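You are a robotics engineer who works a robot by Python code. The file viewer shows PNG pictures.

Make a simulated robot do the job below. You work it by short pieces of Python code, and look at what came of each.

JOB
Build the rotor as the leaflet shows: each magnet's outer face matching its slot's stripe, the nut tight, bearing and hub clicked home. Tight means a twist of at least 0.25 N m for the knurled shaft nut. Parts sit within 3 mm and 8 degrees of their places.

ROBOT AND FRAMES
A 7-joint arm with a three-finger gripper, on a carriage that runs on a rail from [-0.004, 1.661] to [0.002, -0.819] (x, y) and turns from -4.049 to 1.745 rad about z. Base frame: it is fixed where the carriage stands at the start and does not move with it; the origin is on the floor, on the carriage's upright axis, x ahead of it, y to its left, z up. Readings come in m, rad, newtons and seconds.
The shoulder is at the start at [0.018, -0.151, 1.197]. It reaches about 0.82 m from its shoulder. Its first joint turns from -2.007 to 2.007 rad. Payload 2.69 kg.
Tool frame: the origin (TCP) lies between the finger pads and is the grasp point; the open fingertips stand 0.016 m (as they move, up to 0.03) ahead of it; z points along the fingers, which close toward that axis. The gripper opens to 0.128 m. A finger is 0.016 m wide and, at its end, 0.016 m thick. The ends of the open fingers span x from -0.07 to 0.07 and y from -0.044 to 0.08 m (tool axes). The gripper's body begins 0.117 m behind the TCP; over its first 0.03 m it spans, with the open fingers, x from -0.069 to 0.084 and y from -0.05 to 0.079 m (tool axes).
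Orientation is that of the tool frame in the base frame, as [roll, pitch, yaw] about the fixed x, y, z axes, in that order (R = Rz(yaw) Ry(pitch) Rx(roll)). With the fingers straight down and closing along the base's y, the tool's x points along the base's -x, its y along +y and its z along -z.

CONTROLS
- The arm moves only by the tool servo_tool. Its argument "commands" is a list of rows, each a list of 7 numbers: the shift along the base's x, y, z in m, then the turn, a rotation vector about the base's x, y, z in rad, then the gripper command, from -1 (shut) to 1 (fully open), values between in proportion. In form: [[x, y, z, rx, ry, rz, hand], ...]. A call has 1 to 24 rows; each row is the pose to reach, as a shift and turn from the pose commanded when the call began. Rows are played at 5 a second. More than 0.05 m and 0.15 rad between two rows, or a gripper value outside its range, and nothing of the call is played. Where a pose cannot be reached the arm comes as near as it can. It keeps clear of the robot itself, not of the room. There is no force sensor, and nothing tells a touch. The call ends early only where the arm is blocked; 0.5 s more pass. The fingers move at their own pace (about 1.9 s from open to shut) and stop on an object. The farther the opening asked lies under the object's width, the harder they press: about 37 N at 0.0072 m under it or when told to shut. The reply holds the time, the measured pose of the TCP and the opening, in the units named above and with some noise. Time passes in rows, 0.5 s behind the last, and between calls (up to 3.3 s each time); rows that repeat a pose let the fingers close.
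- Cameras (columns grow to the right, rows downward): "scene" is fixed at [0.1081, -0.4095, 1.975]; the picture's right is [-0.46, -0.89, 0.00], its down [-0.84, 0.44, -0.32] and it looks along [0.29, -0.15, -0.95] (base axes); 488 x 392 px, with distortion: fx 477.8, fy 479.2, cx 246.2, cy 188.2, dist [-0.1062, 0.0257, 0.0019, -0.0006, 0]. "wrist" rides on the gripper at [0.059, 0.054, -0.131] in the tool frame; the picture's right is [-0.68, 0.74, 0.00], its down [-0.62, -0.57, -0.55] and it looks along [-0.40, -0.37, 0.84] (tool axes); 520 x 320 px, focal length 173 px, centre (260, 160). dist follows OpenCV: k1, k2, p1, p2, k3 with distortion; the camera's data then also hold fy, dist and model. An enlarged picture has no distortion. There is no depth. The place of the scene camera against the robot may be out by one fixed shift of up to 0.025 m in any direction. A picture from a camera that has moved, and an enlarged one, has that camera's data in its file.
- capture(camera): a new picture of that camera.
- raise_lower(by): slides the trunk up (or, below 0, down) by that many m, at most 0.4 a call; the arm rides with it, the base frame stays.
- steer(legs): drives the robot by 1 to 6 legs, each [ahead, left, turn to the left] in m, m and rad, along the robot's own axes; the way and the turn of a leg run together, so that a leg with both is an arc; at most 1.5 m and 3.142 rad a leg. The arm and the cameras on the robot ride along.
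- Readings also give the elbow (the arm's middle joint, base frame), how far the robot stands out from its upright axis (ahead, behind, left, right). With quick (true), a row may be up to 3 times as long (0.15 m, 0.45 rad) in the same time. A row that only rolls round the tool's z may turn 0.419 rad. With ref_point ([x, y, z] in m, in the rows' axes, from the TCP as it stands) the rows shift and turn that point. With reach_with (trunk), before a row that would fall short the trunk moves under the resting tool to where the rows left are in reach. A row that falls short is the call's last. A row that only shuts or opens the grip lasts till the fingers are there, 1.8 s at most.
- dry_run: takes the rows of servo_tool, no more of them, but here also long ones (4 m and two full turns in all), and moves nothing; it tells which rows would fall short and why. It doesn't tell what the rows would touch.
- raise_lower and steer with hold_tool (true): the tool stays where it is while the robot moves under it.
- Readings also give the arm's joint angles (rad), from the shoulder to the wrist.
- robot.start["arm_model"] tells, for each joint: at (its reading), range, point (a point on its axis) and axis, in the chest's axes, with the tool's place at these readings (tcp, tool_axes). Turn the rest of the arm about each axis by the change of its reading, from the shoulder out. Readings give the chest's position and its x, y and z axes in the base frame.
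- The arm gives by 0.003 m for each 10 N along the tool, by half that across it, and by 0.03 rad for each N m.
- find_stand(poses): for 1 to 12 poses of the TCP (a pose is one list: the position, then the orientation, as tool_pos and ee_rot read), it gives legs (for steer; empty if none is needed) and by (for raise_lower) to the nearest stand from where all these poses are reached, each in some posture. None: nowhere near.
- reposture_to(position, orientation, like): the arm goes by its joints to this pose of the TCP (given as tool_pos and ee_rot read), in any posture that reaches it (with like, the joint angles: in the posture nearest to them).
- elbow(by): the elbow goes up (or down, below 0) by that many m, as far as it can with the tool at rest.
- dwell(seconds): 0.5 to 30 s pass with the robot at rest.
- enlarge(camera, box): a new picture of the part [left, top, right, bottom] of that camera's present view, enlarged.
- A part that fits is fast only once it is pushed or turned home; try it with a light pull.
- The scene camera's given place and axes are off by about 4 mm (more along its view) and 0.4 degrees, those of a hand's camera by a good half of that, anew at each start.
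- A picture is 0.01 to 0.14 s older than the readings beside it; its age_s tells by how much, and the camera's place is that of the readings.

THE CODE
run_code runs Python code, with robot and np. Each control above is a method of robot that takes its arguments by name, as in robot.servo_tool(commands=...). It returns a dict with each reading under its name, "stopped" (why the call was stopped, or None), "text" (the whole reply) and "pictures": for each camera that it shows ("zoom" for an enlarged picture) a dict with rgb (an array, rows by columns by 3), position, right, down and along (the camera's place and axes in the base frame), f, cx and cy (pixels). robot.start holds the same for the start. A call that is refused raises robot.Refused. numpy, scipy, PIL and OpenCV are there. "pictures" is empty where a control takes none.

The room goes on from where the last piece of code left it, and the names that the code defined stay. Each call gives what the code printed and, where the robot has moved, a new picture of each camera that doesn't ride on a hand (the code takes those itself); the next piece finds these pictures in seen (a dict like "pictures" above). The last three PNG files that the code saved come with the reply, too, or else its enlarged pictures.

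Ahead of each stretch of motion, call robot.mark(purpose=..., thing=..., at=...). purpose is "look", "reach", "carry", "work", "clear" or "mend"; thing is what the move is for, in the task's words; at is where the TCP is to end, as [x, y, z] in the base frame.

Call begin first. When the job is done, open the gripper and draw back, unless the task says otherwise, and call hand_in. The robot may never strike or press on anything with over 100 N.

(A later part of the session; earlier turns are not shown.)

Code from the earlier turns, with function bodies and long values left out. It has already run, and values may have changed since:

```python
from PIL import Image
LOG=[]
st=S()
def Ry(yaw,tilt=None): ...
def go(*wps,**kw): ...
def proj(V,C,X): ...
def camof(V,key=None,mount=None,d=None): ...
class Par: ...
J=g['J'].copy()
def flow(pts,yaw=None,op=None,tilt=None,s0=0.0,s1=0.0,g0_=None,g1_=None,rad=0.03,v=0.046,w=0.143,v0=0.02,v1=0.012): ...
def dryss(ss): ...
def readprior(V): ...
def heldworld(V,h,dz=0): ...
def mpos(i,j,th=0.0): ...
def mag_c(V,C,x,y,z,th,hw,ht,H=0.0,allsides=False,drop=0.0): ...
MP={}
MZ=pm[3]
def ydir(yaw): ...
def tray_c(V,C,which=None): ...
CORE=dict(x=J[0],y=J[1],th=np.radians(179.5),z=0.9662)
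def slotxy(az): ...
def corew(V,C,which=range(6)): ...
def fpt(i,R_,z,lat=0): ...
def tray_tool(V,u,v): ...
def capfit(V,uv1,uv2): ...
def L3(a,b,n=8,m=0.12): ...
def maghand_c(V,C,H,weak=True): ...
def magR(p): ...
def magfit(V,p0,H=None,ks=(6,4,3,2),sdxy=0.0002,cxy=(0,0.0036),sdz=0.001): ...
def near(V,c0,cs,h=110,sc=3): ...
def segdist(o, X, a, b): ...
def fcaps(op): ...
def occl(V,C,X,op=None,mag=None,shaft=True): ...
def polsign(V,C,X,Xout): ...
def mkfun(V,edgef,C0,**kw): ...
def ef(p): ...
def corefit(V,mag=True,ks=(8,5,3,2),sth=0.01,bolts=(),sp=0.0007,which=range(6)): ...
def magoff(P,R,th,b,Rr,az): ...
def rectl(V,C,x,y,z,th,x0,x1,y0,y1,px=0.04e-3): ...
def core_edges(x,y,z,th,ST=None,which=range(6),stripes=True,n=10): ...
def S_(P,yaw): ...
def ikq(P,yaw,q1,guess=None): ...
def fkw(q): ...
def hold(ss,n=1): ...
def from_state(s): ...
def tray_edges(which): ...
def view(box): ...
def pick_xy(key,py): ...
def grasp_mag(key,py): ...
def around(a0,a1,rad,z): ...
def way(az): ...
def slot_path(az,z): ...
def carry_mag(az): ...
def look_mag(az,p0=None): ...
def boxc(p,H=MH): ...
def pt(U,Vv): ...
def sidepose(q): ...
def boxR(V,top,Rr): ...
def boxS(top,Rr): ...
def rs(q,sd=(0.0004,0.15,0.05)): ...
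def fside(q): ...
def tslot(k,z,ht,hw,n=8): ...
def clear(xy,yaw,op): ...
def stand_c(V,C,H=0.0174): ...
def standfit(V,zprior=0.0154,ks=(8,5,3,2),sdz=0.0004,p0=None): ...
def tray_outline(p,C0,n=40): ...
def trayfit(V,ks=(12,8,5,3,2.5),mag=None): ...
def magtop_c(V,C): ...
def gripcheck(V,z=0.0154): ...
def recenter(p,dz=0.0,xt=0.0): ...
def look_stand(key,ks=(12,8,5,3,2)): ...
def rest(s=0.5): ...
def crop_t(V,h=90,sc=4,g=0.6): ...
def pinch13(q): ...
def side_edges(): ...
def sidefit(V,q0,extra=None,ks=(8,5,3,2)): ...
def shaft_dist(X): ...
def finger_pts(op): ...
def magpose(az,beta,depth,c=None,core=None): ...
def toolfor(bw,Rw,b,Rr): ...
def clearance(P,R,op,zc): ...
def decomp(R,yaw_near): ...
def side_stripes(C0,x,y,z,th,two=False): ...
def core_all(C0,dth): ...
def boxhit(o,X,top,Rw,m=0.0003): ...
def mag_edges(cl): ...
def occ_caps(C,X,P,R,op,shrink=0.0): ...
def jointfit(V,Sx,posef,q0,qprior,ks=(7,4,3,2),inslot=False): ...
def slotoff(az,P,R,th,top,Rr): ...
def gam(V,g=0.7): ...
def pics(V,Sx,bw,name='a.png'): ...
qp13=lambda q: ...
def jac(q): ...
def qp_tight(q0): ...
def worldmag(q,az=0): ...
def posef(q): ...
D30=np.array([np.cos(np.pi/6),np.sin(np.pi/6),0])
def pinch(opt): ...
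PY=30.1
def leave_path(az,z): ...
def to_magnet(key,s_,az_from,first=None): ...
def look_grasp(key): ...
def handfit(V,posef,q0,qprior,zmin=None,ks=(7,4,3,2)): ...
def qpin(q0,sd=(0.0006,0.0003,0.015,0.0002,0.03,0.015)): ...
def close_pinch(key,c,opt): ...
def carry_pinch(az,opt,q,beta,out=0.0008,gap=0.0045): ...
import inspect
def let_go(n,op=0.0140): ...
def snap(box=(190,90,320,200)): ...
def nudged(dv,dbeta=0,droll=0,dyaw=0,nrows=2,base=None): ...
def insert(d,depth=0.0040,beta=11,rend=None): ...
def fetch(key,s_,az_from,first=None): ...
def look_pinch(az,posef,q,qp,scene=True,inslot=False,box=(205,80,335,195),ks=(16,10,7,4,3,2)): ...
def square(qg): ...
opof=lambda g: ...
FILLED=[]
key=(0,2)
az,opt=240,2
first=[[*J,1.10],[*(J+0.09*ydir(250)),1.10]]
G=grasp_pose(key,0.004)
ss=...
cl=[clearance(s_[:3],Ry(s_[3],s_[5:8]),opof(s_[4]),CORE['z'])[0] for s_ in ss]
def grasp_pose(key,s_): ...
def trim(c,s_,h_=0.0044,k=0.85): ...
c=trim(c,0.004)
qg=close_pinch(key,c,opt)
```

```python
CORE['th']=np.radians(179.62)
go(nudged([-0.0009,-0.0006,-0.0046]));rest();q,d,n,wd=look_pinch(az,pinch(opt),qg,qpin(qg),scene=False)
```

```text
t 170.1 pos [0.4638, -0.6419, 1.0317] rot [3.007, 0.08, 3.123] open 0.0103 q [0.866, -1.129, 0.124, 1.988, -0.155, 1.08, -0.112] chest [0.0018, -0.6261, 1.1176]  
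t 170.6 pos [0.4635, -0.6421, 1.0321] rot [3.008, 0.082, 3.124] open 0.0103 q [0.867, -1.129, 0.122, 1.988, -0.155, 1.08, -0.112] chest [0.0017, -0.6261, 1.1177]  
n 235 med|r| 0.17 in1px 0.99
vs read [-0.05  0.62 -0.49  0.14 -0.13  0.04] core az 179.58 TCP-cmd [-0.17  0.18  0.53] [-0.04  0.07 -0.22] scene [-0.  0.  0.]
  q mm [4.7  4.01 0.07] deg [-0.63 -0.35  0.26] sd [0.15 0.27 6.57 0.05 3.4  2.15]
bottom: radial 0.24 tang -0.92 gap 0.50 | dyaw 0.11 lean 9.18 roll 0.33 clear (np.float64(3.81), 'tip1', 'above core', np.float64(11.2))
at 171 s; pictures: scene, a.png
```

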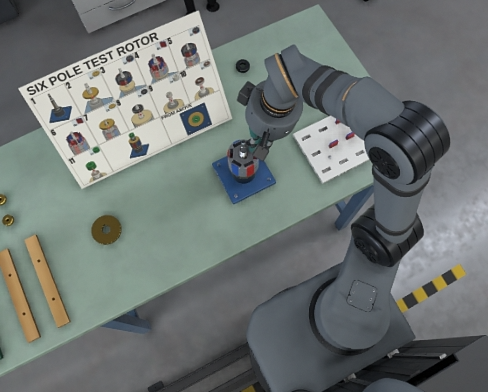

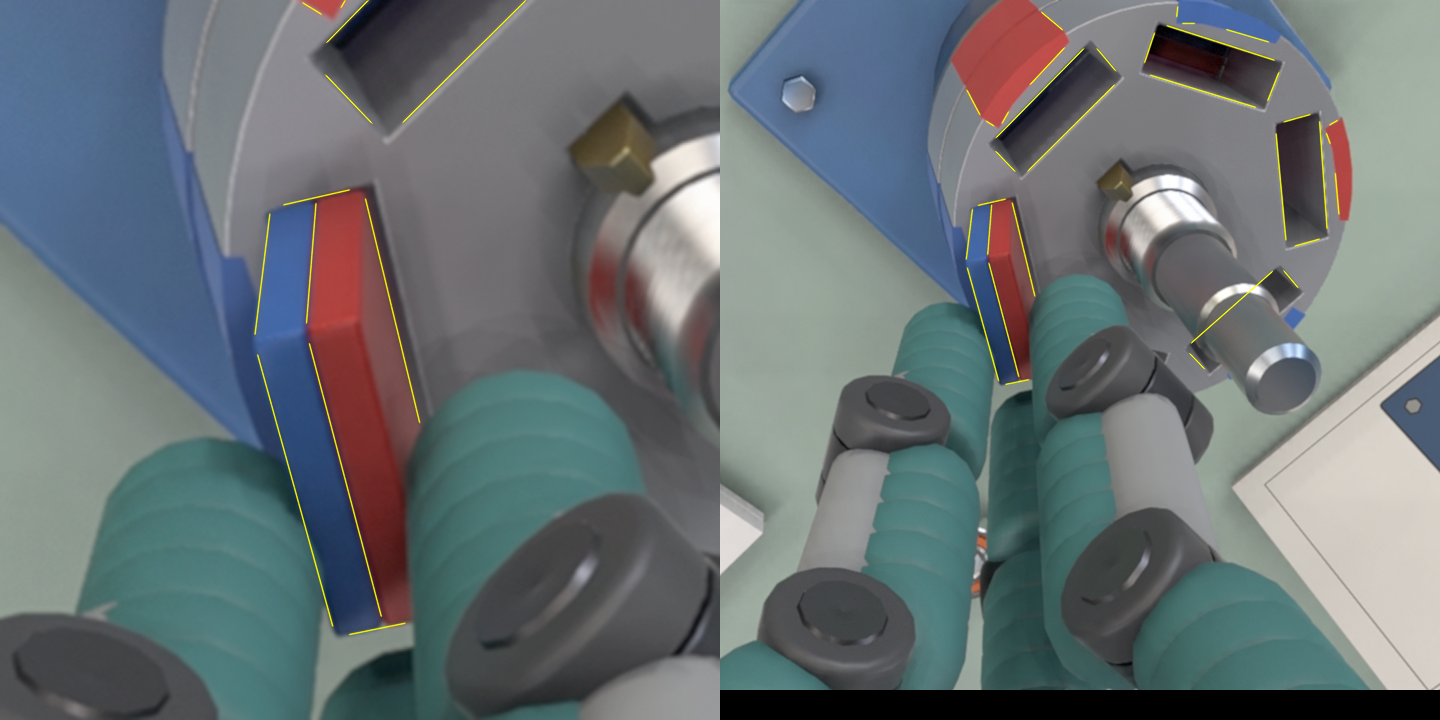

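```python
go(nudged([-0.0002,0.0007,0.0],nrows=1));rest();q,d,n,wd=look_pinch(az,pinch(opt),qg,qpin(qg),scene=False)
```

```text
t 170.9 pos [0.4636, -0.6421, 1.0321] rot [3.008, 0.082, 3.124] open 0.0103 q [0.867, -1.129, 0.122, 1.988, -0.155, 1.08, -0.112] chest [0.0017, -0.6261, 1.1177]  
t 171.4 pos [0.4635, -0.6421, 1.0321] rot [3.008, 0.082, 3.124] open 0.0103 q [0.867, -1.129, 0.122, 1.988, -0.155, 1.08, -0.112] chest [0.0017, -0.6261, 1.1177]  
n 235 med|r| 0.18 in1px 0.98
vs read [-0.04  0.65 -0.52  0.14 -0.08  0.04] core az 179.57 TCP-cmd [-0.82  0.4   0.51] [-0.04  0.07 -0.22] scene [ 0.  0. -0.]
  q mm [4.7  4.01 0.07] deg [-0.71 -0.34  0.27] sd [0.15 0.27 6.61 0.05 3.38 2.15]
bottom: radial 0.18 tang -0.92 gap 0.49 | dyaw 0.10 lean 9.19 roll 0.41 clear (np.float64(3.76), 'tip1', 'above core', np.float64(11.2))
at 171 s; pictures: scene, a.png
```

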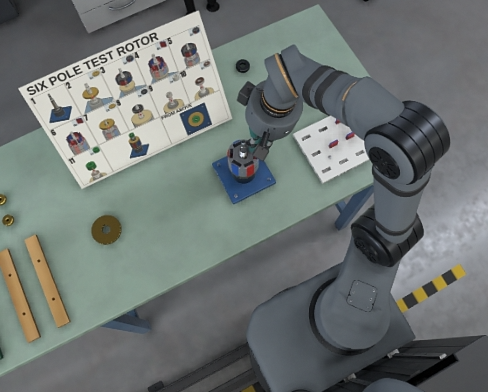

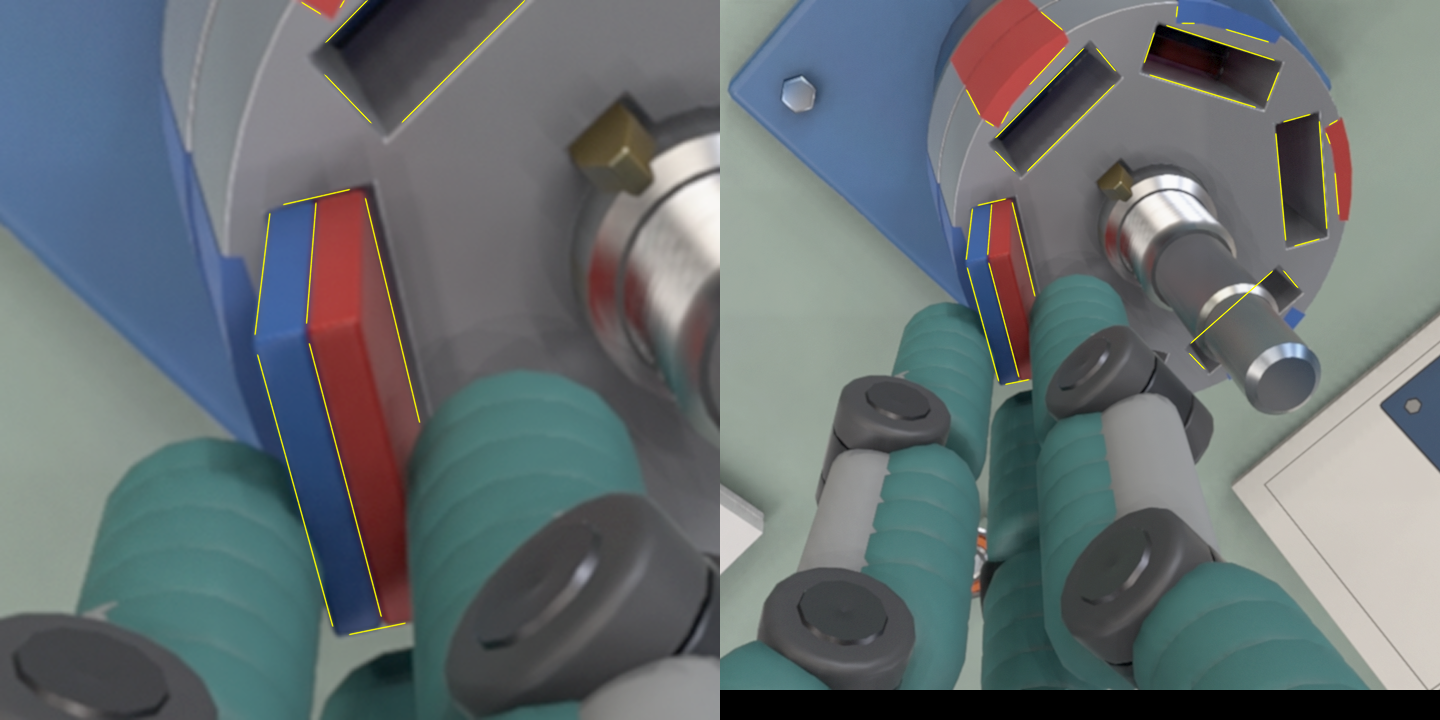

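```python
go(dict(d=0.0001*n+0.0001*wd+[0,0,-0.0016],n=2));rest();q,d,n,wd=look_pinch(az,pinch(opt),qg,qpin(qg),scene=False,inslot=True)
```

```text
t 172.0 pos [0.4646, -0.6415, 1.0305] rot [3.008, 0.082, 3.124] open 0.0103 q [0.866, -1.127, 0.126, 1.988, -0.154, 1.077, -0.112] chest [0.0016, -0.6261, 1.1176]  
t 172.5 pos [0.4645, -0.6416, 1.0306] rot [3.008, 0.082, 3.124] open 0.0103 q [0.866, -1.127, 0.126, 1.988, -0.154, 1.077, -0.11] chest [0.0016, -0.6261, 1.1177]  
n 214 med|r| 0.19 in1px 0.98
vs read [-0.48 -0.29  0.25  0.23 -0.14  0.08] core az 179.57 TCP-cmd [-0.09  0.76  1.04] [-0.05  0.07 -0.22] scene [ 0.  0. -0.]
  q mm [4.66 3.98 0.07] deg [-0.44 -0.37  0.24] sd [ 0.16  0.28 13.27  0.06  4.44  5.14]
bottom: radial -0.39 tang -0.23 gap -0.64 | dyaw 0.14 lean 9.16 roll 0.14 clear (np.float64(3.19), 'tip1', 'above core', np.float64(10.1))
at 173 s; pictures: scene, a.png
```

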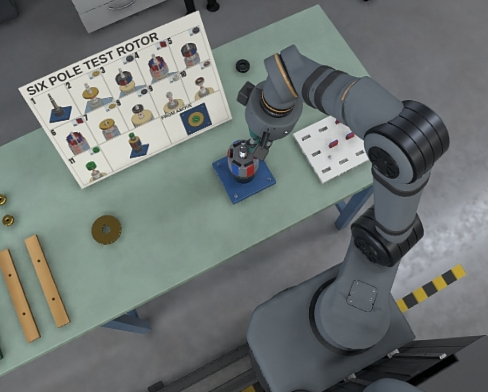

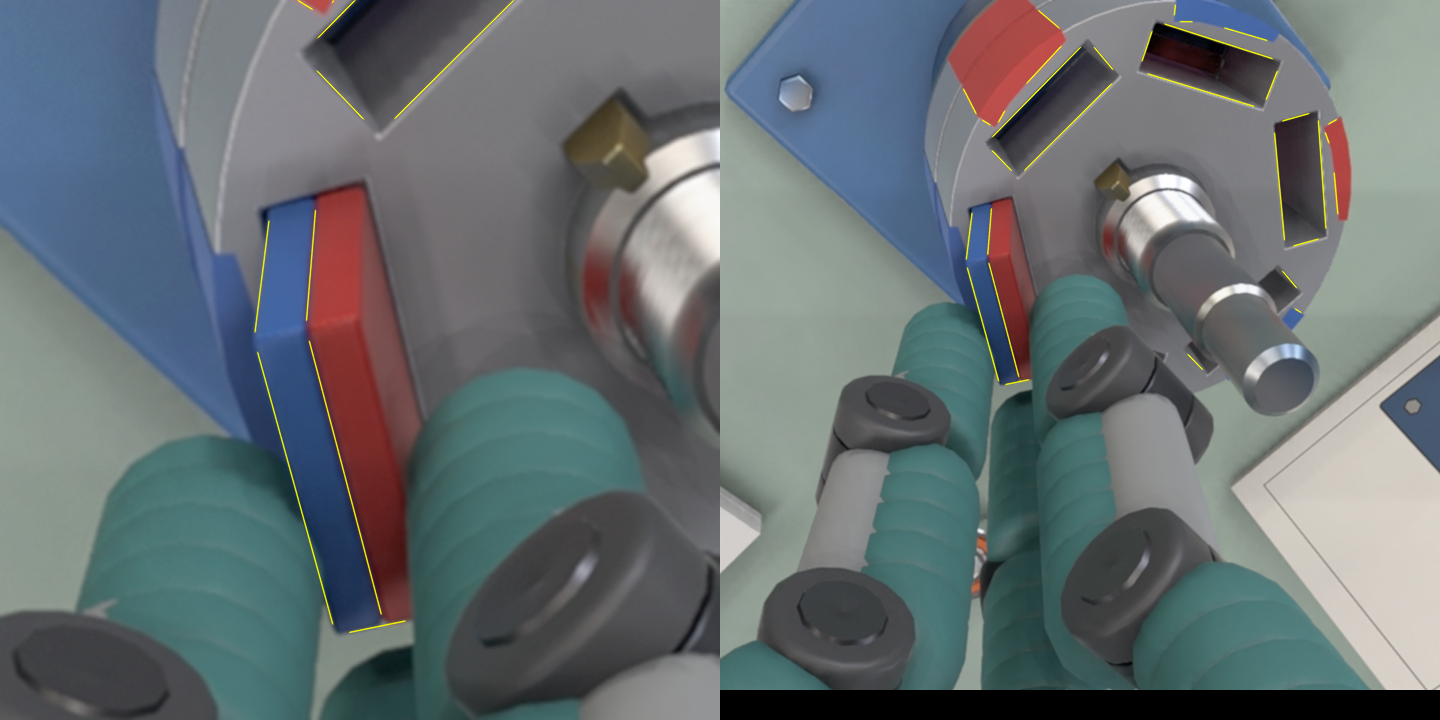

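```python
def finish(d,q,depth=0.0043,beta=9):
    insert(d,depth=depth,beta=beta);q2,d2,n2,wd2=look_pinch(az,pinch(opt),qg,qpin(qg),scene=False,inslot=True)
    Image.open('a.png').save('b.png')
    ok=d2[2]<-0.0026 and abs(q2[1]-q[1])<0.0006 and abs(q2[2]-q[2])<0.035 and abs(d2@n2)<0.0012 and abs(d2@wd2)<0.0009
    if ok: let_go(n2,op=0.0146);FILLED.append(az)
    else: print('NOT released')
    return q2,d2,n2,wd2
q,d,n,wd=finish(d,q)
```

```text
t 173.6 pos [0.4656, -0.6421, 1.0256] rot [3.008, 0.082, 3.124] open 0.0103 q [0.867, -1.129, 0.136, 2.0, -0.143, 1.051, -0.106] chest [0.0017, -0.6261, 1.1177]  
t 174.1 pos [0.4657, -0.6422, 1.0257] rot [3.008, 0.082, 3.124] open 0.0103 q [0.867, -1.129, 0.136, 2.0, -0.143, 1.051, -0.106] chest [0.0017, -0.6261, 1.1177]  
n 210 med|r| 0.23 in1px 0.99
vs read [-0.68  0.54 -0.33  0.21 -0.14  0.12] core az 179.55 TCP-cmd [ 0.42  0.82 -0.64] [-0.05  0.15 -0.26] scene [-0. -0. -0.]
  q mm [4.64 3.99 0.07] deg [-0.49 -0.39  0.34] sd [ 0.16  0.28 13.74  0.06  4.62  6.28]
bottom: radial -0.70 tang 0.31 gap -5.95 | dyaw 0.13 lean 9.21 roll 0.26 clear (np.float64(3.02), 'tip1', 'above core', np.float64(4.8))
t 174.7 pos [0.4658, -0.6423, 1.0257] rot [3.008, 0.081, 3.13] open 0.0145 q [0.869, -1.129, 0.138, 1.998, -0.143, 1.052, -0.117] chest [0.0016, -0.6261, 1.1177]  
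t 175.9 pos [0.4615, -0.6442, 1.0467] rot [3.007, 0.083, 3.132] open 0.0145 q [0.86, -1.114, 0.093, 1.957, -0.183, 1.155, -0.145] chest [0.0017, -0.6261, 1.1177]
at 176 s; pictures: scene, b.png, a.png
```

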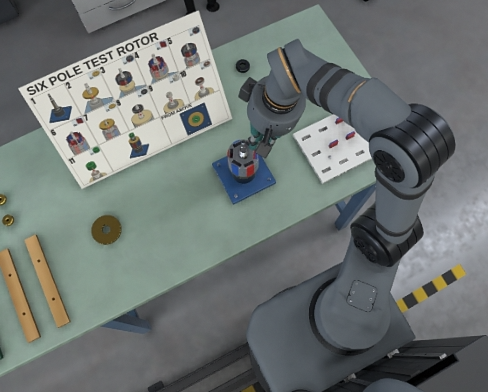

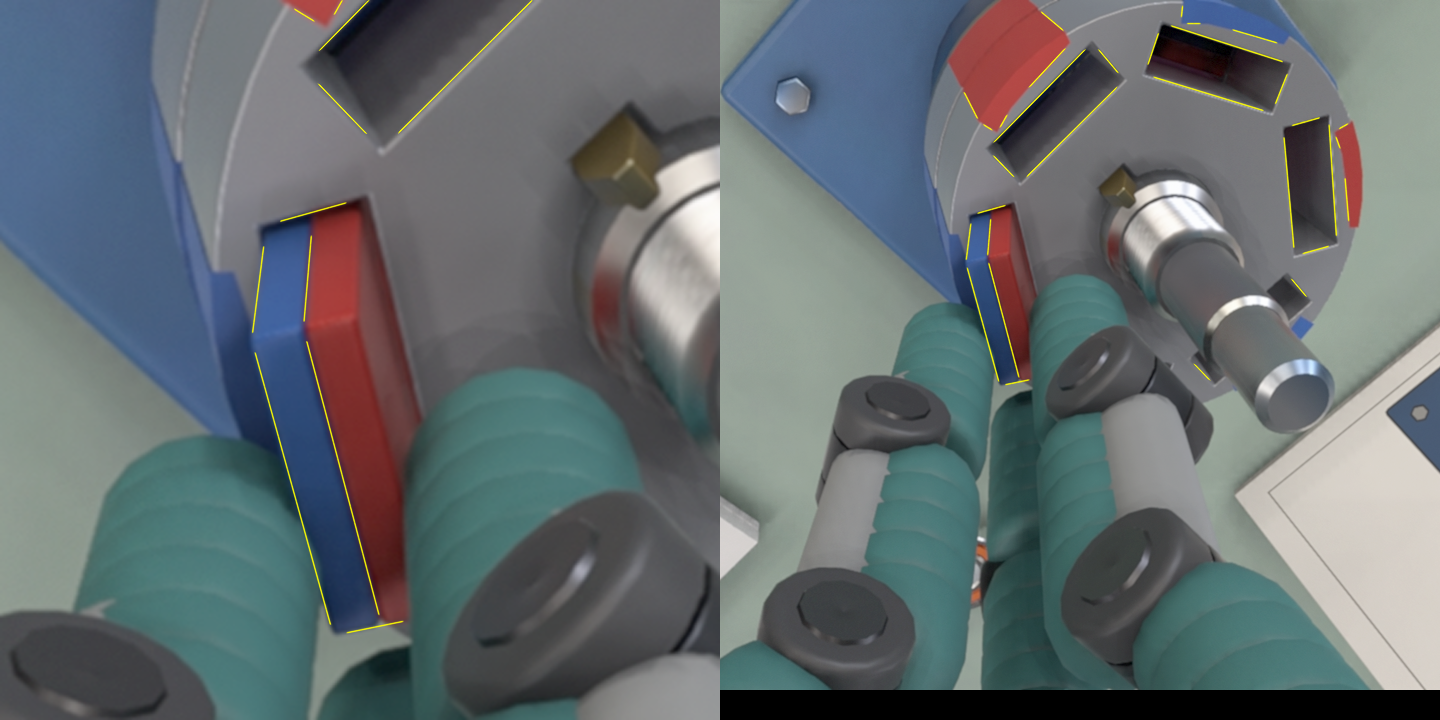

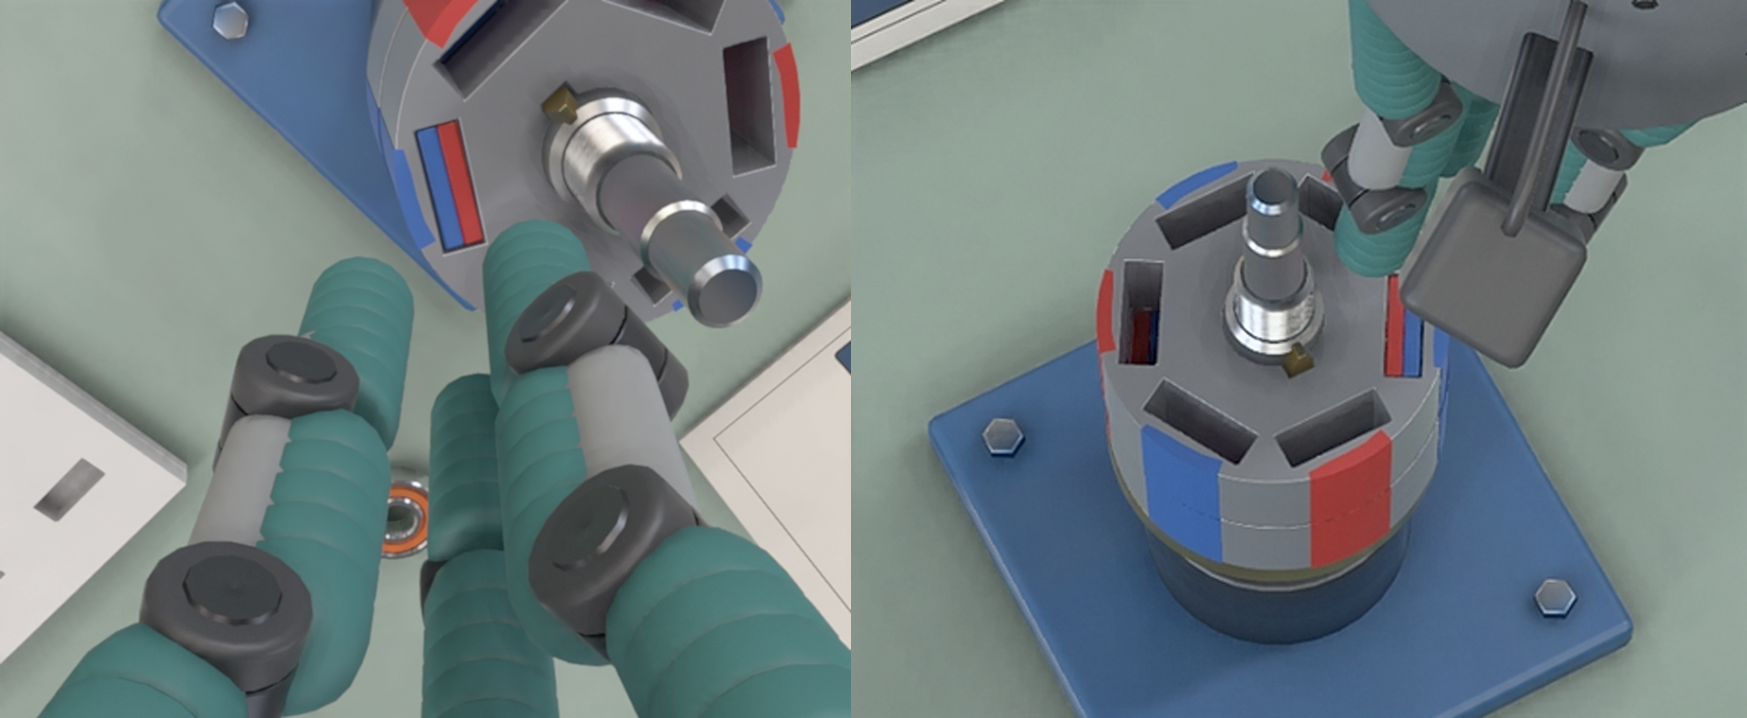

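```python
key=(1,3);az,opt=-60,1
c=fetch(key,0.004,240)
```

```text
t 178.8 pos [0.4312, -0.9521, 0.9086] rot [-3.137, -0.002, 2.095] open 0.0192 q [1.189, -0.689, 0.56, 1.869, -0.22, 0.833, 0.314] chest [0.0017, -0.626, 1.118]  
t 179.3 pos [0.4313, -0.952, 0.9088] rot [-3.139, -0.002, 2.095] open 0.0192 q [1.189, -0.691, 0.56, 1.869, -0.22, 0.833, 0.312] chest [0.0016, -0.6261, 1.118]  
n 140 med|r| 0.27 in1px 1.00
vs readings [-0.36  1.73  1.19 -0.86  0.99  0.84] sd [0.04 0.06 0.08] TCP-cmd mm [-0.74  3.15  0.99] deg [-0.06  0.26  0.06]
magnet top in tool [ 7.24  5.59 16.47] s 2.67 normal 1.23 h 3.43
at 179 s; pictures: scene, a.png
```

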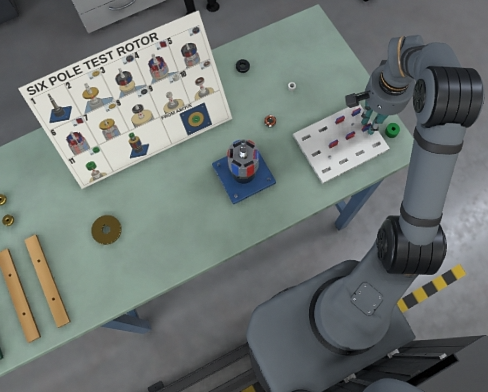

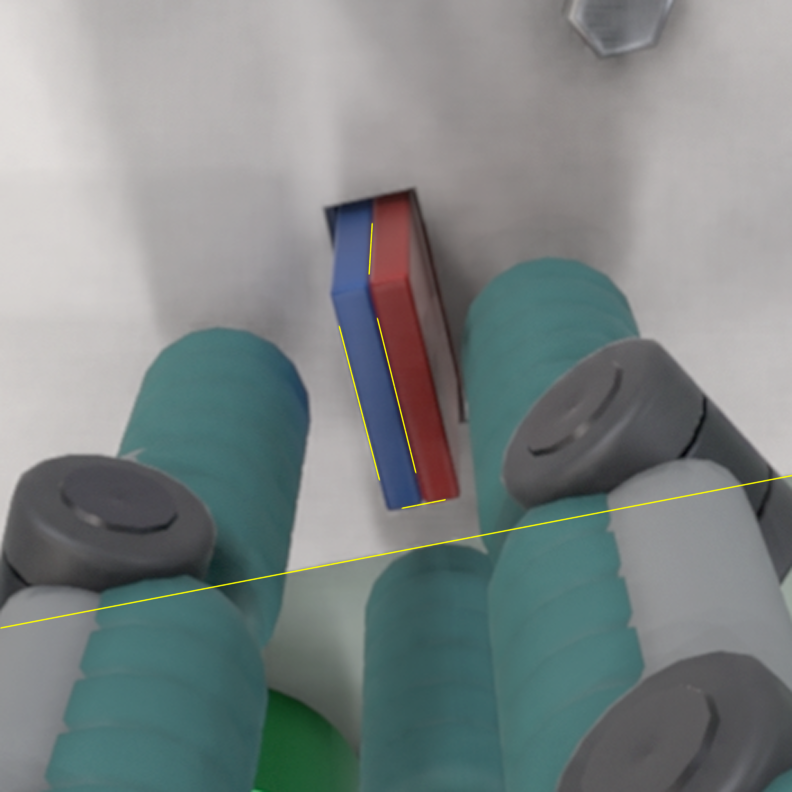

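```python
src=inspect.getsource(carry_pinch).replace("q[5]=0;q[3]=0;","q[5]*=0.8;q[3]=0;")
open('cp.py','w').write(src);exec(compile(src,'cp.py','exec'))
qg=close_pinch(key,c,opt);assert square(qg)
def qpin(q0,sd=(0.0006,0.0003,0.015,0.0002,0.03,0.015)): 
    m_=np.array([q0[0],q0[1],q0[2],0,q0[4],0.8*q0[5]]);return lambda q:(q-m_)/np.array(sd)
carry_pinch(az,opt,qg,9,out=0.0010,gap=0.004);q,d,n,wd=look_pinch(az,pinch(opt),qg,qpin(qg),scene=False)
```

```text
t 180.0 pos [0.4321, -0.9525, 0.9098] rot [-3.139, -0.002, 2.095] open 0.01 q [1.187, -0.689, 0.562, 1.866, -0.22, 0.834, 0.311] chest [0.0017, -0.6261, 1.118]  
n 53 med|r| 0.18 in1px 0.94
  in hand: s,h,n [ 2.35  3.67 -0.15] roll,az,pitch [-0.08  0.13 -0.24] sd [ 0.17  0.28 13.79  0.06  4.83  6.87]
path clearance 31.77
t 183.3 pos [0.4805, -0.6407, 1.0345] rot [-3.006, -0.079, 1.035] open 0.01 q [0.599, -0.738, 0.206, 1.859, -0.218, 1.347, 1.772] chest [0.0017, -0.626, 1.1176]  
t 183.8 pos [0.4805, -0.6411, 1.0346] rot [-3.003, -0.08, 1.033] open 0.01 q [0.599, -0.738, 0.208, 1.859, -0.218, 1.347, 1.77] chest [0.0016, -0.6261, 1.1176]  
n 238 med|r| 0.22 in1px 0.89
vs read [ 0.19  0.23 -0.16  0.42  0.25 -0.02] core az 179.59 TCP-cmd [-0.02  0.9  -1.  ] [-0.02  0.09 -0.14] scene [-0.  0.  0.]
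  q mm [ 2.85  3.68 -0.12] deg [ 0.1   0.38 -1.03] sd [0.16 0.27 7.05 0.05 4.16 2.54]
bottom: radial 0.41 tang 0.98 gap 2.97 | dyaw -0.38 lean 8.19 roll -0.11 clear (np.float64(4.51), 'tip2', 'above core', np.float64(14.0))
at 184 s; pictures: scene, a.png
```

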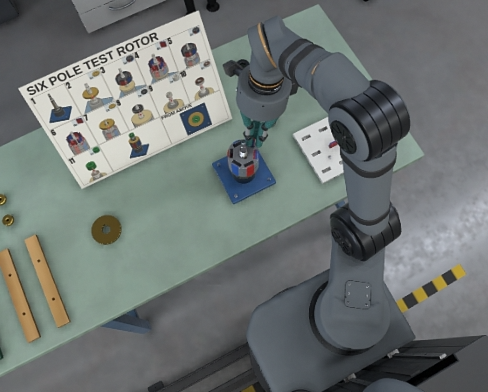

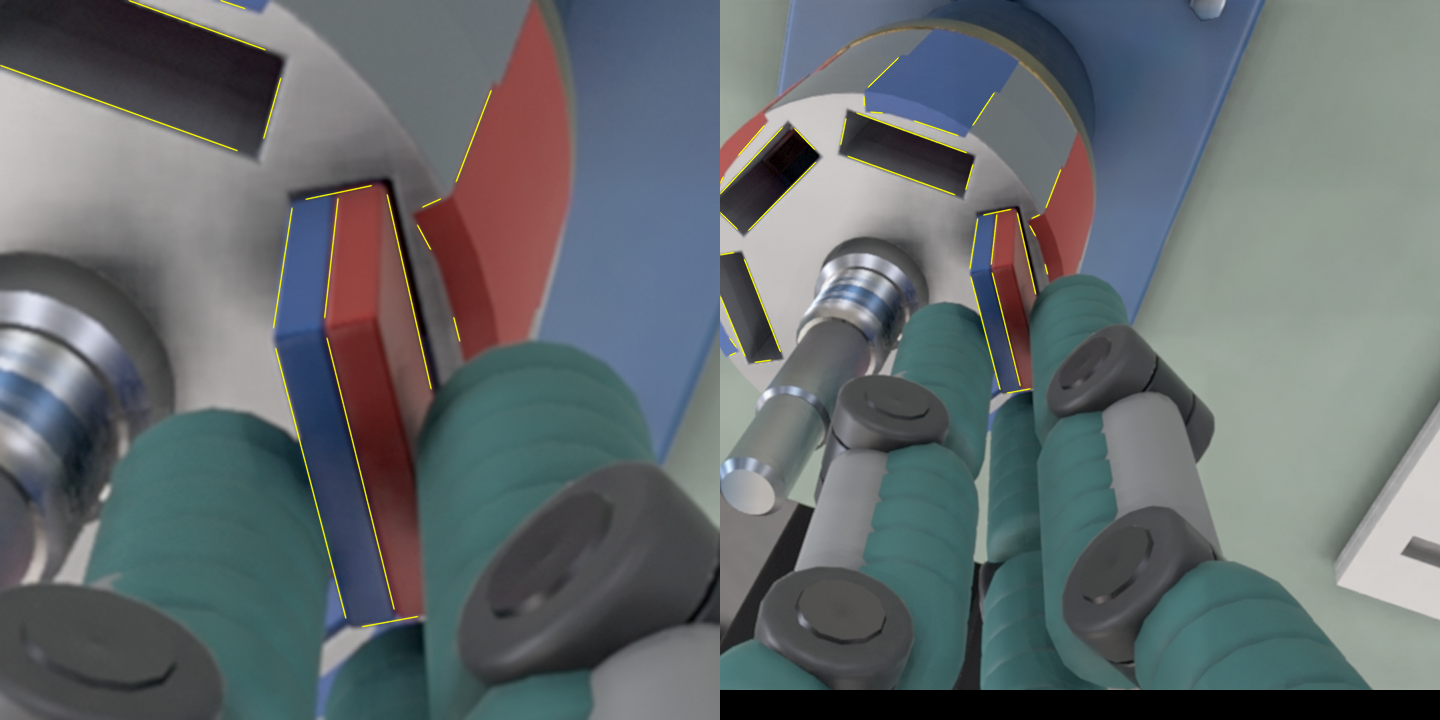

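```python
qg=q.copy()
go(nudged([-0.0003,-0.0009,-0.0022]));rest();q,d,n,wd=look_pinch(az,pinch(opt),qg,qpin(qg),scene=False)
```

```text
t 184.4 pos [0.4798, -0.6404, 1.0328] rot [-3.003, -0.08, 1.033] open 0.01 q [0.6, -0.742, 0.206, 1.869, -0.213, 1.337, 1.775] chest [0.0017, -0.6261, 1.1176]  
t 184.9 pos [0.48, -0.6405, 1.0329] rot [-3.003, -0.08, 1.033] open 0.01 q [0.6, -0.742, 0.206, 1.869, -0.213, 1.337, 1.775] chest [0.0017, -0.6261, 1.1176]  
n 236 med|r| 0.24 in1px 0.88
vs read [-0.59  0.76  0.14  0.51  0.39  0.09] core az 179.54 TCP-cmd [-0.45  1.64 -0.57] [-0.01  0.08 -0.17] scene [-0.  0. -0.]
  q mm [ 2.88  3.71 -0.14] deg [ 0.1   0.44 -0.66] sd [0.16 0.28 7.11 0.05 4.38 3.  ]
bottom: radial -0.89 tang 0.13 gap 1.26 | dyaw -0.41 lean 8.56 roll -0.11 clear (np.float64(2.95), 'tip2', 'above core', np.float64(12.3))
at 185 s; pictures: scene, a.png
```

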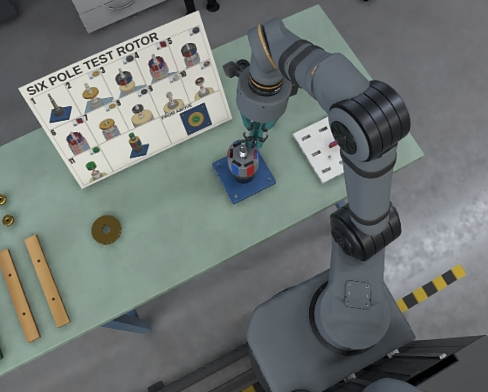

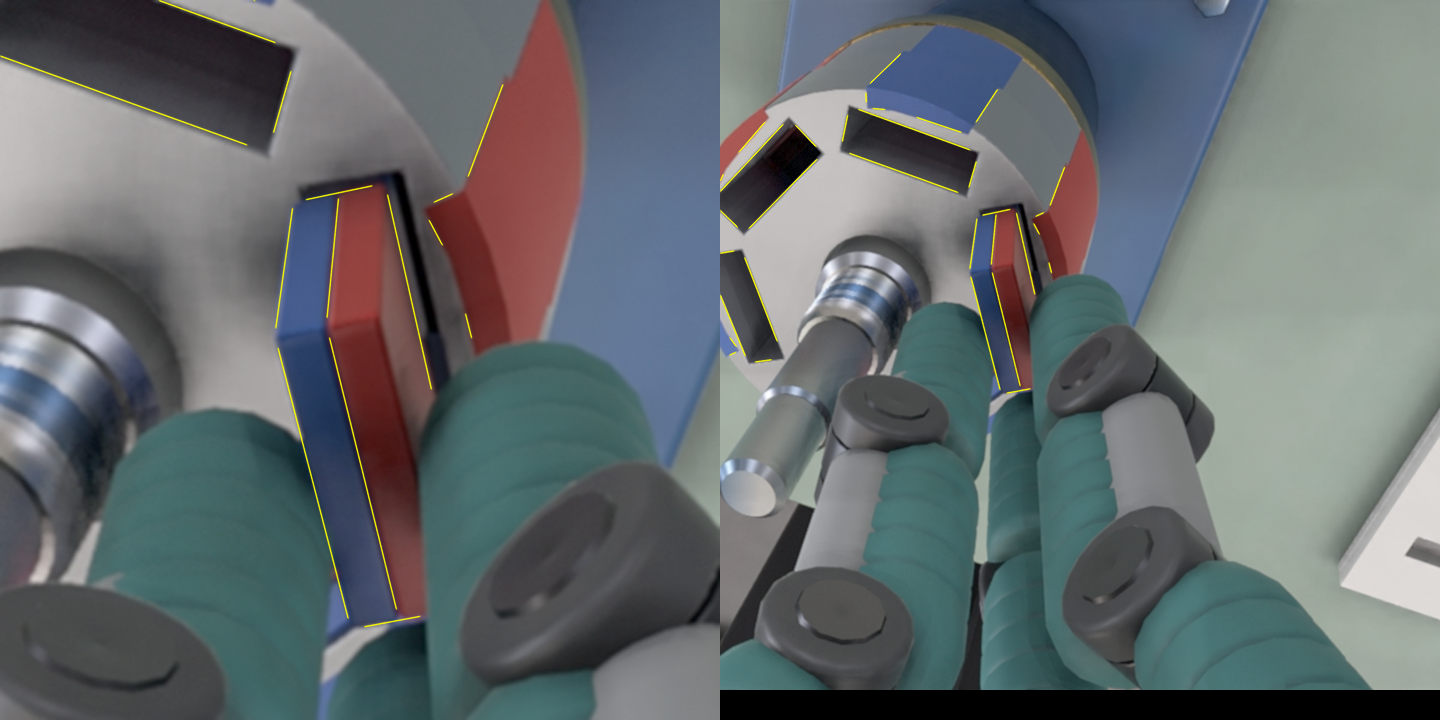

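```python
go(nudged([0.0006,-0.0001,-0.0014]));rest();q,d,n,wd=look_pinch(az,pinch(opt),qg,qpin(qg),scene=False,inslot=True)
```

```text
t 185.5 pos [0.4801, -0.6415, 1.032] rot [-3.003, -0.08, 1.033] open 0.01 q [0.602, -0.74, 0.208, 1.869, -0.213, 1.333, 1.772] chest [0.0017, -0.6261, 1.1176]  
t 186.0 pos [0.4801, -0.6416, 1.032] rot [-3.003, -0.08, 1.033] open 0.01 q [0.602, -0.74, 0.208, 1.869, -0.213, 1.333, 1.772] chest [0.0017, -0.6261, 1.1176]  
n 209 med|r| 0.21 in1px 0.92
vs read [-0.22  0.19 -0.36  0.38  0.27  0.05] core az 179.55 TCP-cmd [-0.19  0.81 -0.24] [-0.03  0.1  -0.17] scene [ 0. -0. -0.]
  q mm [ 2.94  3.72 -0.15] deg [ 0.34  0.58 -0.54] sd [ 0.18  0.28 13.34  0.06  5.13  4.97]
bottom: radial 0.52 tang -0.03 gap 0.21 | dyaw -0.58 lean 8.67 roll -0.33 clear (np.float64(4.16), 'tip2', 'above core', np.float64(11.2))
at 186 s; pictures: scene, a.png
```

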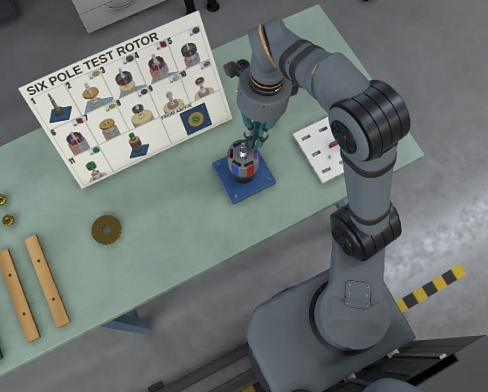

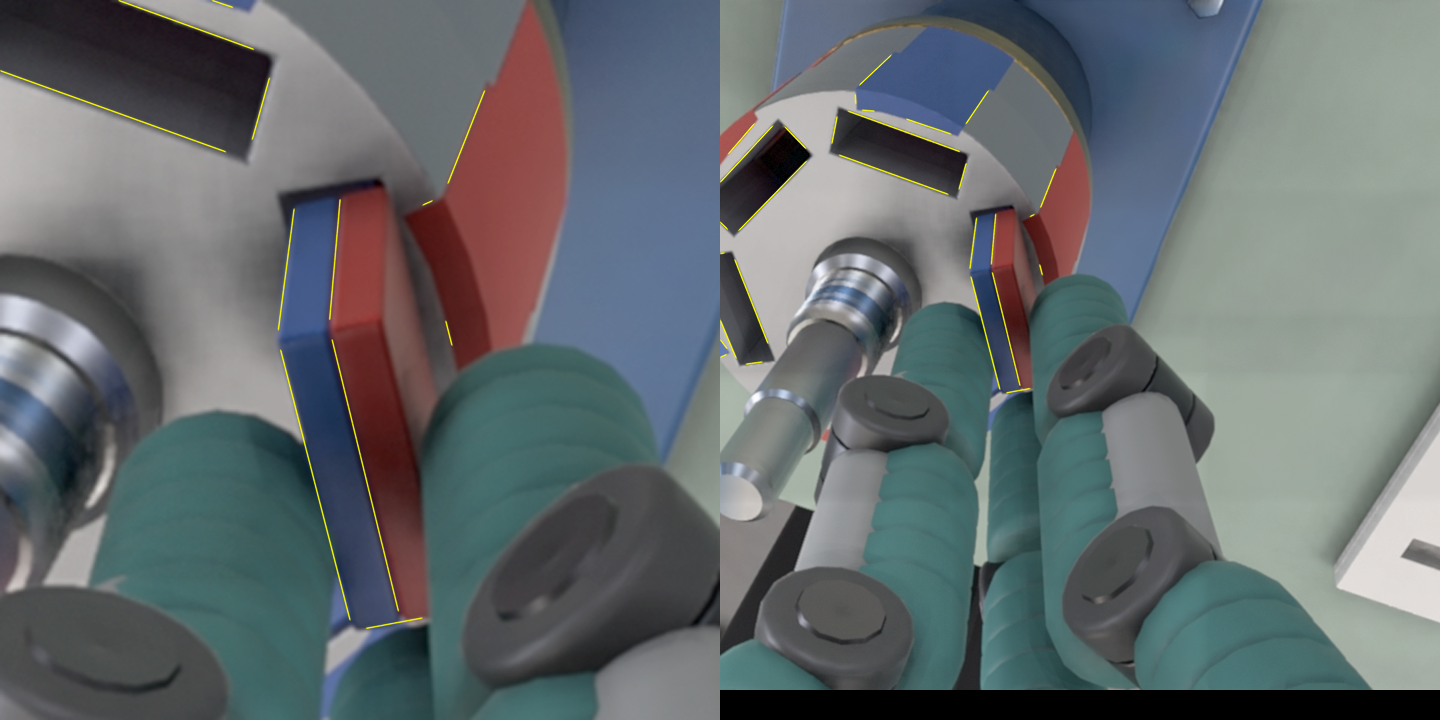

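```python
q,d,n,wd=finish(d,q)
```

```text
t 187.0 pos [0.4784, -0.6407, 1.0274] rot [-3.003, -0.08, 1.035] open 0.01 q [0.604, -0.742, 0.211, 1.885, -0.201, 1.311, 1.777] chest [0.0017, -0.626, 1.1176]  
t 187.5 pos [0.4782, -0.641, 1.0273] rot [-3.005, -0.083, 1.033] open 0.01 q [0.604, -0.742, 0.211, 1.887, -0.201, 1.309, 1.775] chest [0.0017, -0.6259, 1.1176]  
n 207 med|r| 0.26 in1px 0.91
vs read [0.12 0.16 0.2  0.48 0.5  0.1 ] core az 179.31 TCP-cmd [-0.65  0.44 -0.09] [ 0.08 -0.03 -0.1 ] scene [ 0. -0. -0.]
  q mm [ 3.02  3.73 -0.16] deg [ 0.22  0.51 -0.66] sd [ 0.18  0.28 13.68  0.06  5.25  5.88]
bottom: radial -0.28 tang -0.33 gap -4.12 | dyaw -0.17 lean 8.58 roll -0.33 clear (np.float64(3.28), 'tip2', 'above core', np.float64(6.9))
t 188.1 pos [0.4794, -0.641, 1.0266] rot [-3.003, -0.083, 1.033] open 0.0141 q [0.604, -0.742, 0.211, 1.888, -0.199, 1.307, 1.775] chest [0.0017, -0.6261, 1.1176]  
t 189.4 pos [0.4808, -0.645, 1.0498] rot [-3.005, -0.083, 1.033] open 0.0141 q [0.593, -0.721, 0.188, 1.819, -0.248, 1.421, 1.742] chest [0.0017, -0.6261, 1.1176]
at 189 s; pictures: scene, b.png, a.png
```

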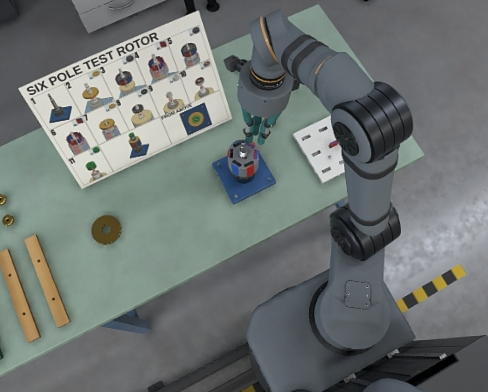

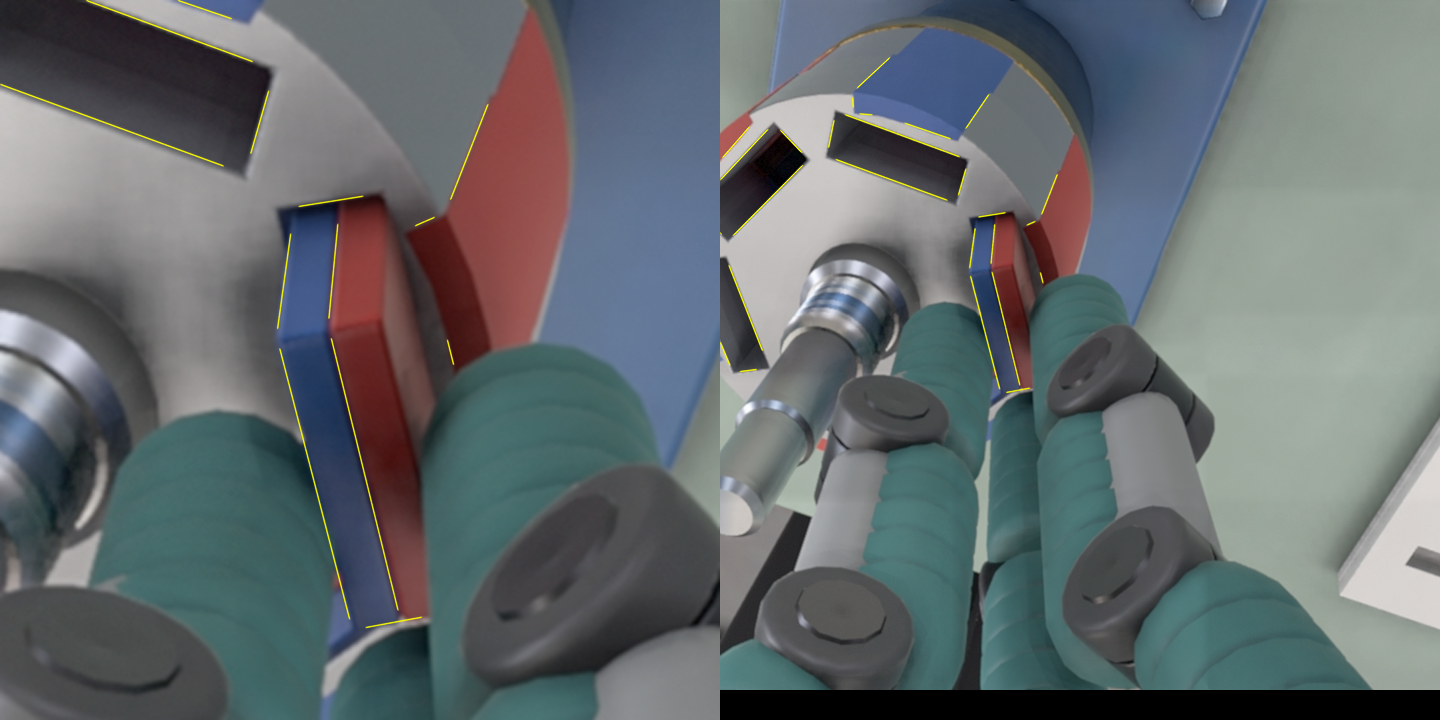

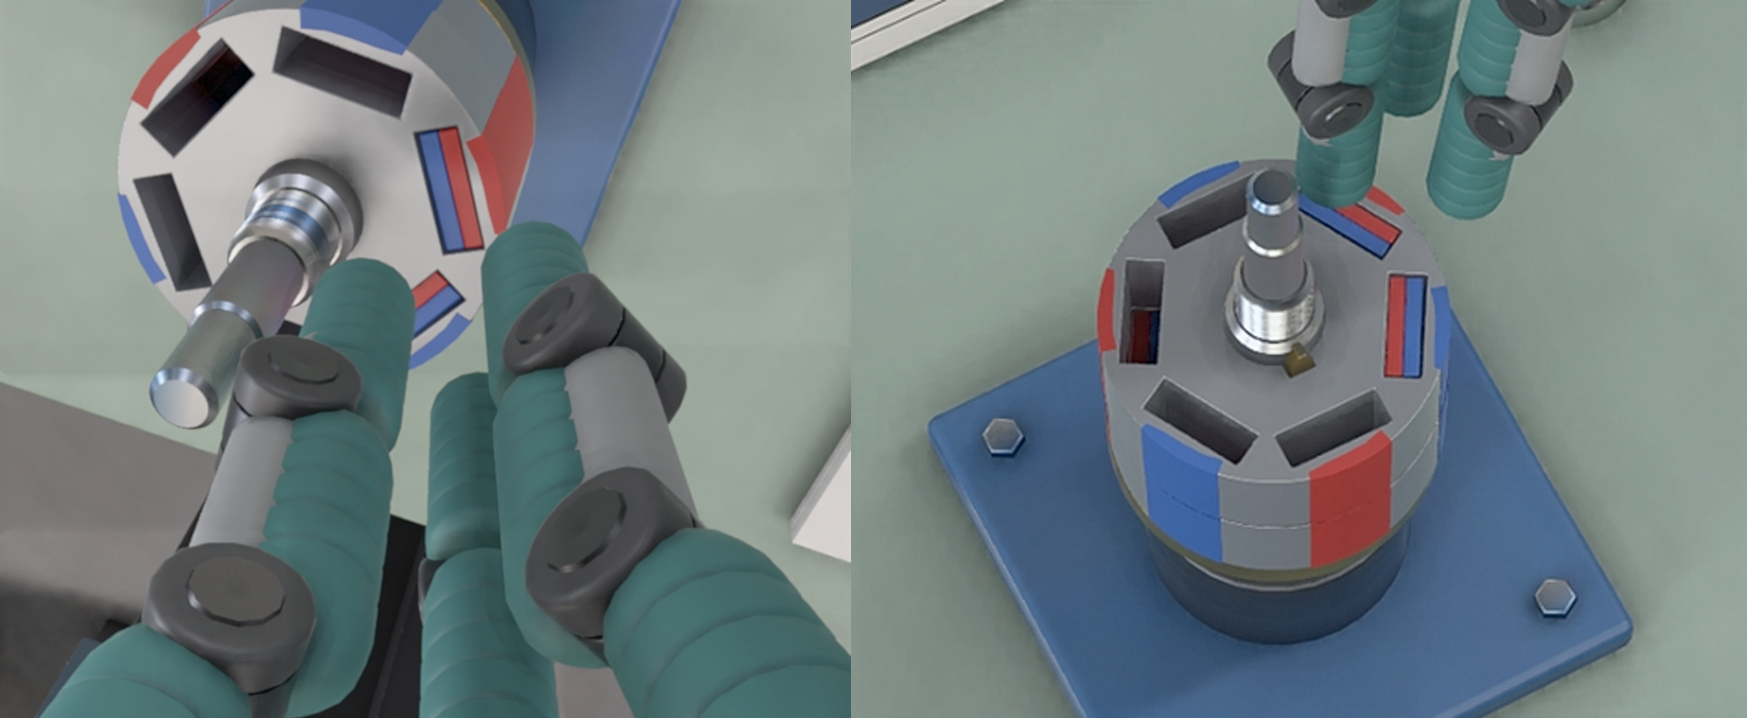

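```python
CORE['th']=np.radians(179.35)
key=(1,2);az,opt=180,2
c=fetch(key,0.004,-60)
```

```text
t 192.1 pos [0.4326, -0.9035, 0.9068] rot [-3.142, 0.002, 2.097] open 0.0193 q [1.171, -0.791, 0.506, 1.986, -0.197, 0.756, 0.45] chest [0.0018, -0.6259, 1.1181]  
t 192.6 pos [0.4324, -0.9036, 0.9069] rot [-3.142, 0.0, 2.097] open 0.0193 q [1.171, -0.791, 0.504, 1.986, -0.197, 0.756, 0.45] chest [0.0017, -0.6261, 1.1181]  
n 171 med|r| 0.25 in1px 1.00
vs readings [ 0.14  1.45  0.79 -0.56  0.74  0.02] sd [0.04 0.05 0.06] TCP-cmd mm [ 1.14  1.31 -0.16] deg [-0.03  0.09  0.11]
magnet top in tool [ 9.79  4.85 15.33] s 4.50 normal -0.69 h 4.57
at 193 s; pictures: scene, a.png
```

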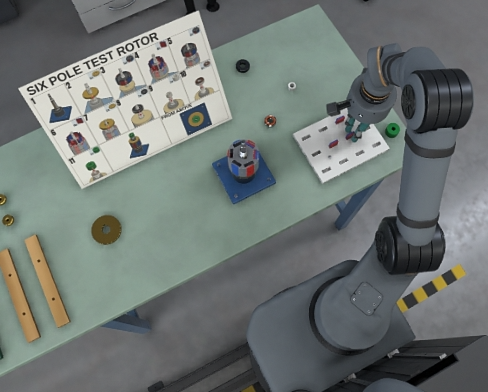

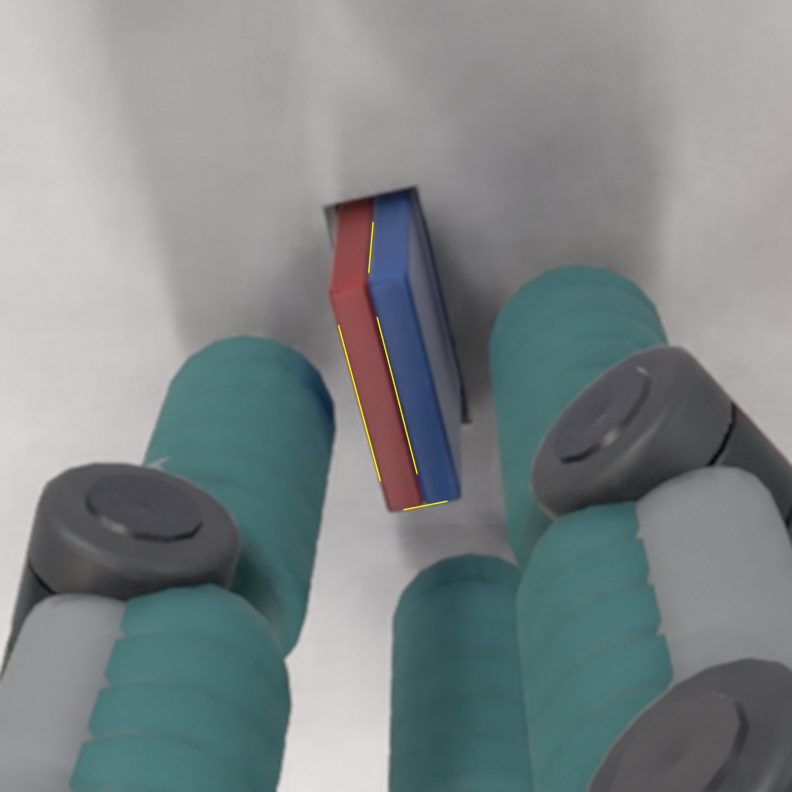

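```python
qg=close_pinch(key,c,opt);assert square(qg)
carry_pinch(az,opt,qg,9,out=0.0010,gap=0.004);q,d,n,wd=look_pinch(az,pinch(opt),qg,qpin(qg),scene=False)
```

```text
t 193.1 pos [0.4324, -0.9036, 0.9069] rot [-3.142, 0.0, 2.097] open 0.0105 q [1.171, -0.791, 0.504, 1.986, -0.197, 0.756, 0.45] chest [0.0017, -0.6261, 1.1181]  
n 55 med|r| 0.14 in1px 0.96
  in hand: s,h,n [4.11 4.83 0.06] roll,az,pitch [-0.32 -0.61 -0.31] sd [ 0.17  0.28 13.98  0.06  4.43  7.01]
path clearance 27.16
t 196.6 pos [0.4339, -0.6173, 1.0353] rot [3.005, 0.08, 2.065] open 0.0105 q [0.744, -1.274, -0.023, 2.15, -0.382, 1.028, 1.37] chest [0.0018, -0.6261, 1.1177]  
t 197.1 pos [0.4341, -0.6171, 1.0354] rot [3.005, 0.08, 2.065] open 0.0105 q [0.744, -1.272, -0.021, 2.149, -0.382, 1.028, 1.368] chest [0.0016, -0.6261, 1.1177]  
n 250 med|r| 0.22 in1px 0.95
vs read [ 0.17  0.88  0.05  0.2  -0.38  0.17] core az 179.21 TCP-cmd [-2.25  1.17  1.2 ] [ 0.15  0.19 -0.06] scene [-0.  0.  0.]
  q mm [3.96 4.86 0.07] deg [-0.33 -0.83 -0.14] sd [0.15 0.27 6.76 0.05 3.49 2.22]
bottom: radial 3.43 tang -1.00 gap 5.23 | dyaw 0.28 lean 8.91 roll 0.16 clear (np.float64(7.47), 'tip1', 'above core', np.float64(15.0))
at 197 s; pictures: scene, a.png
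```

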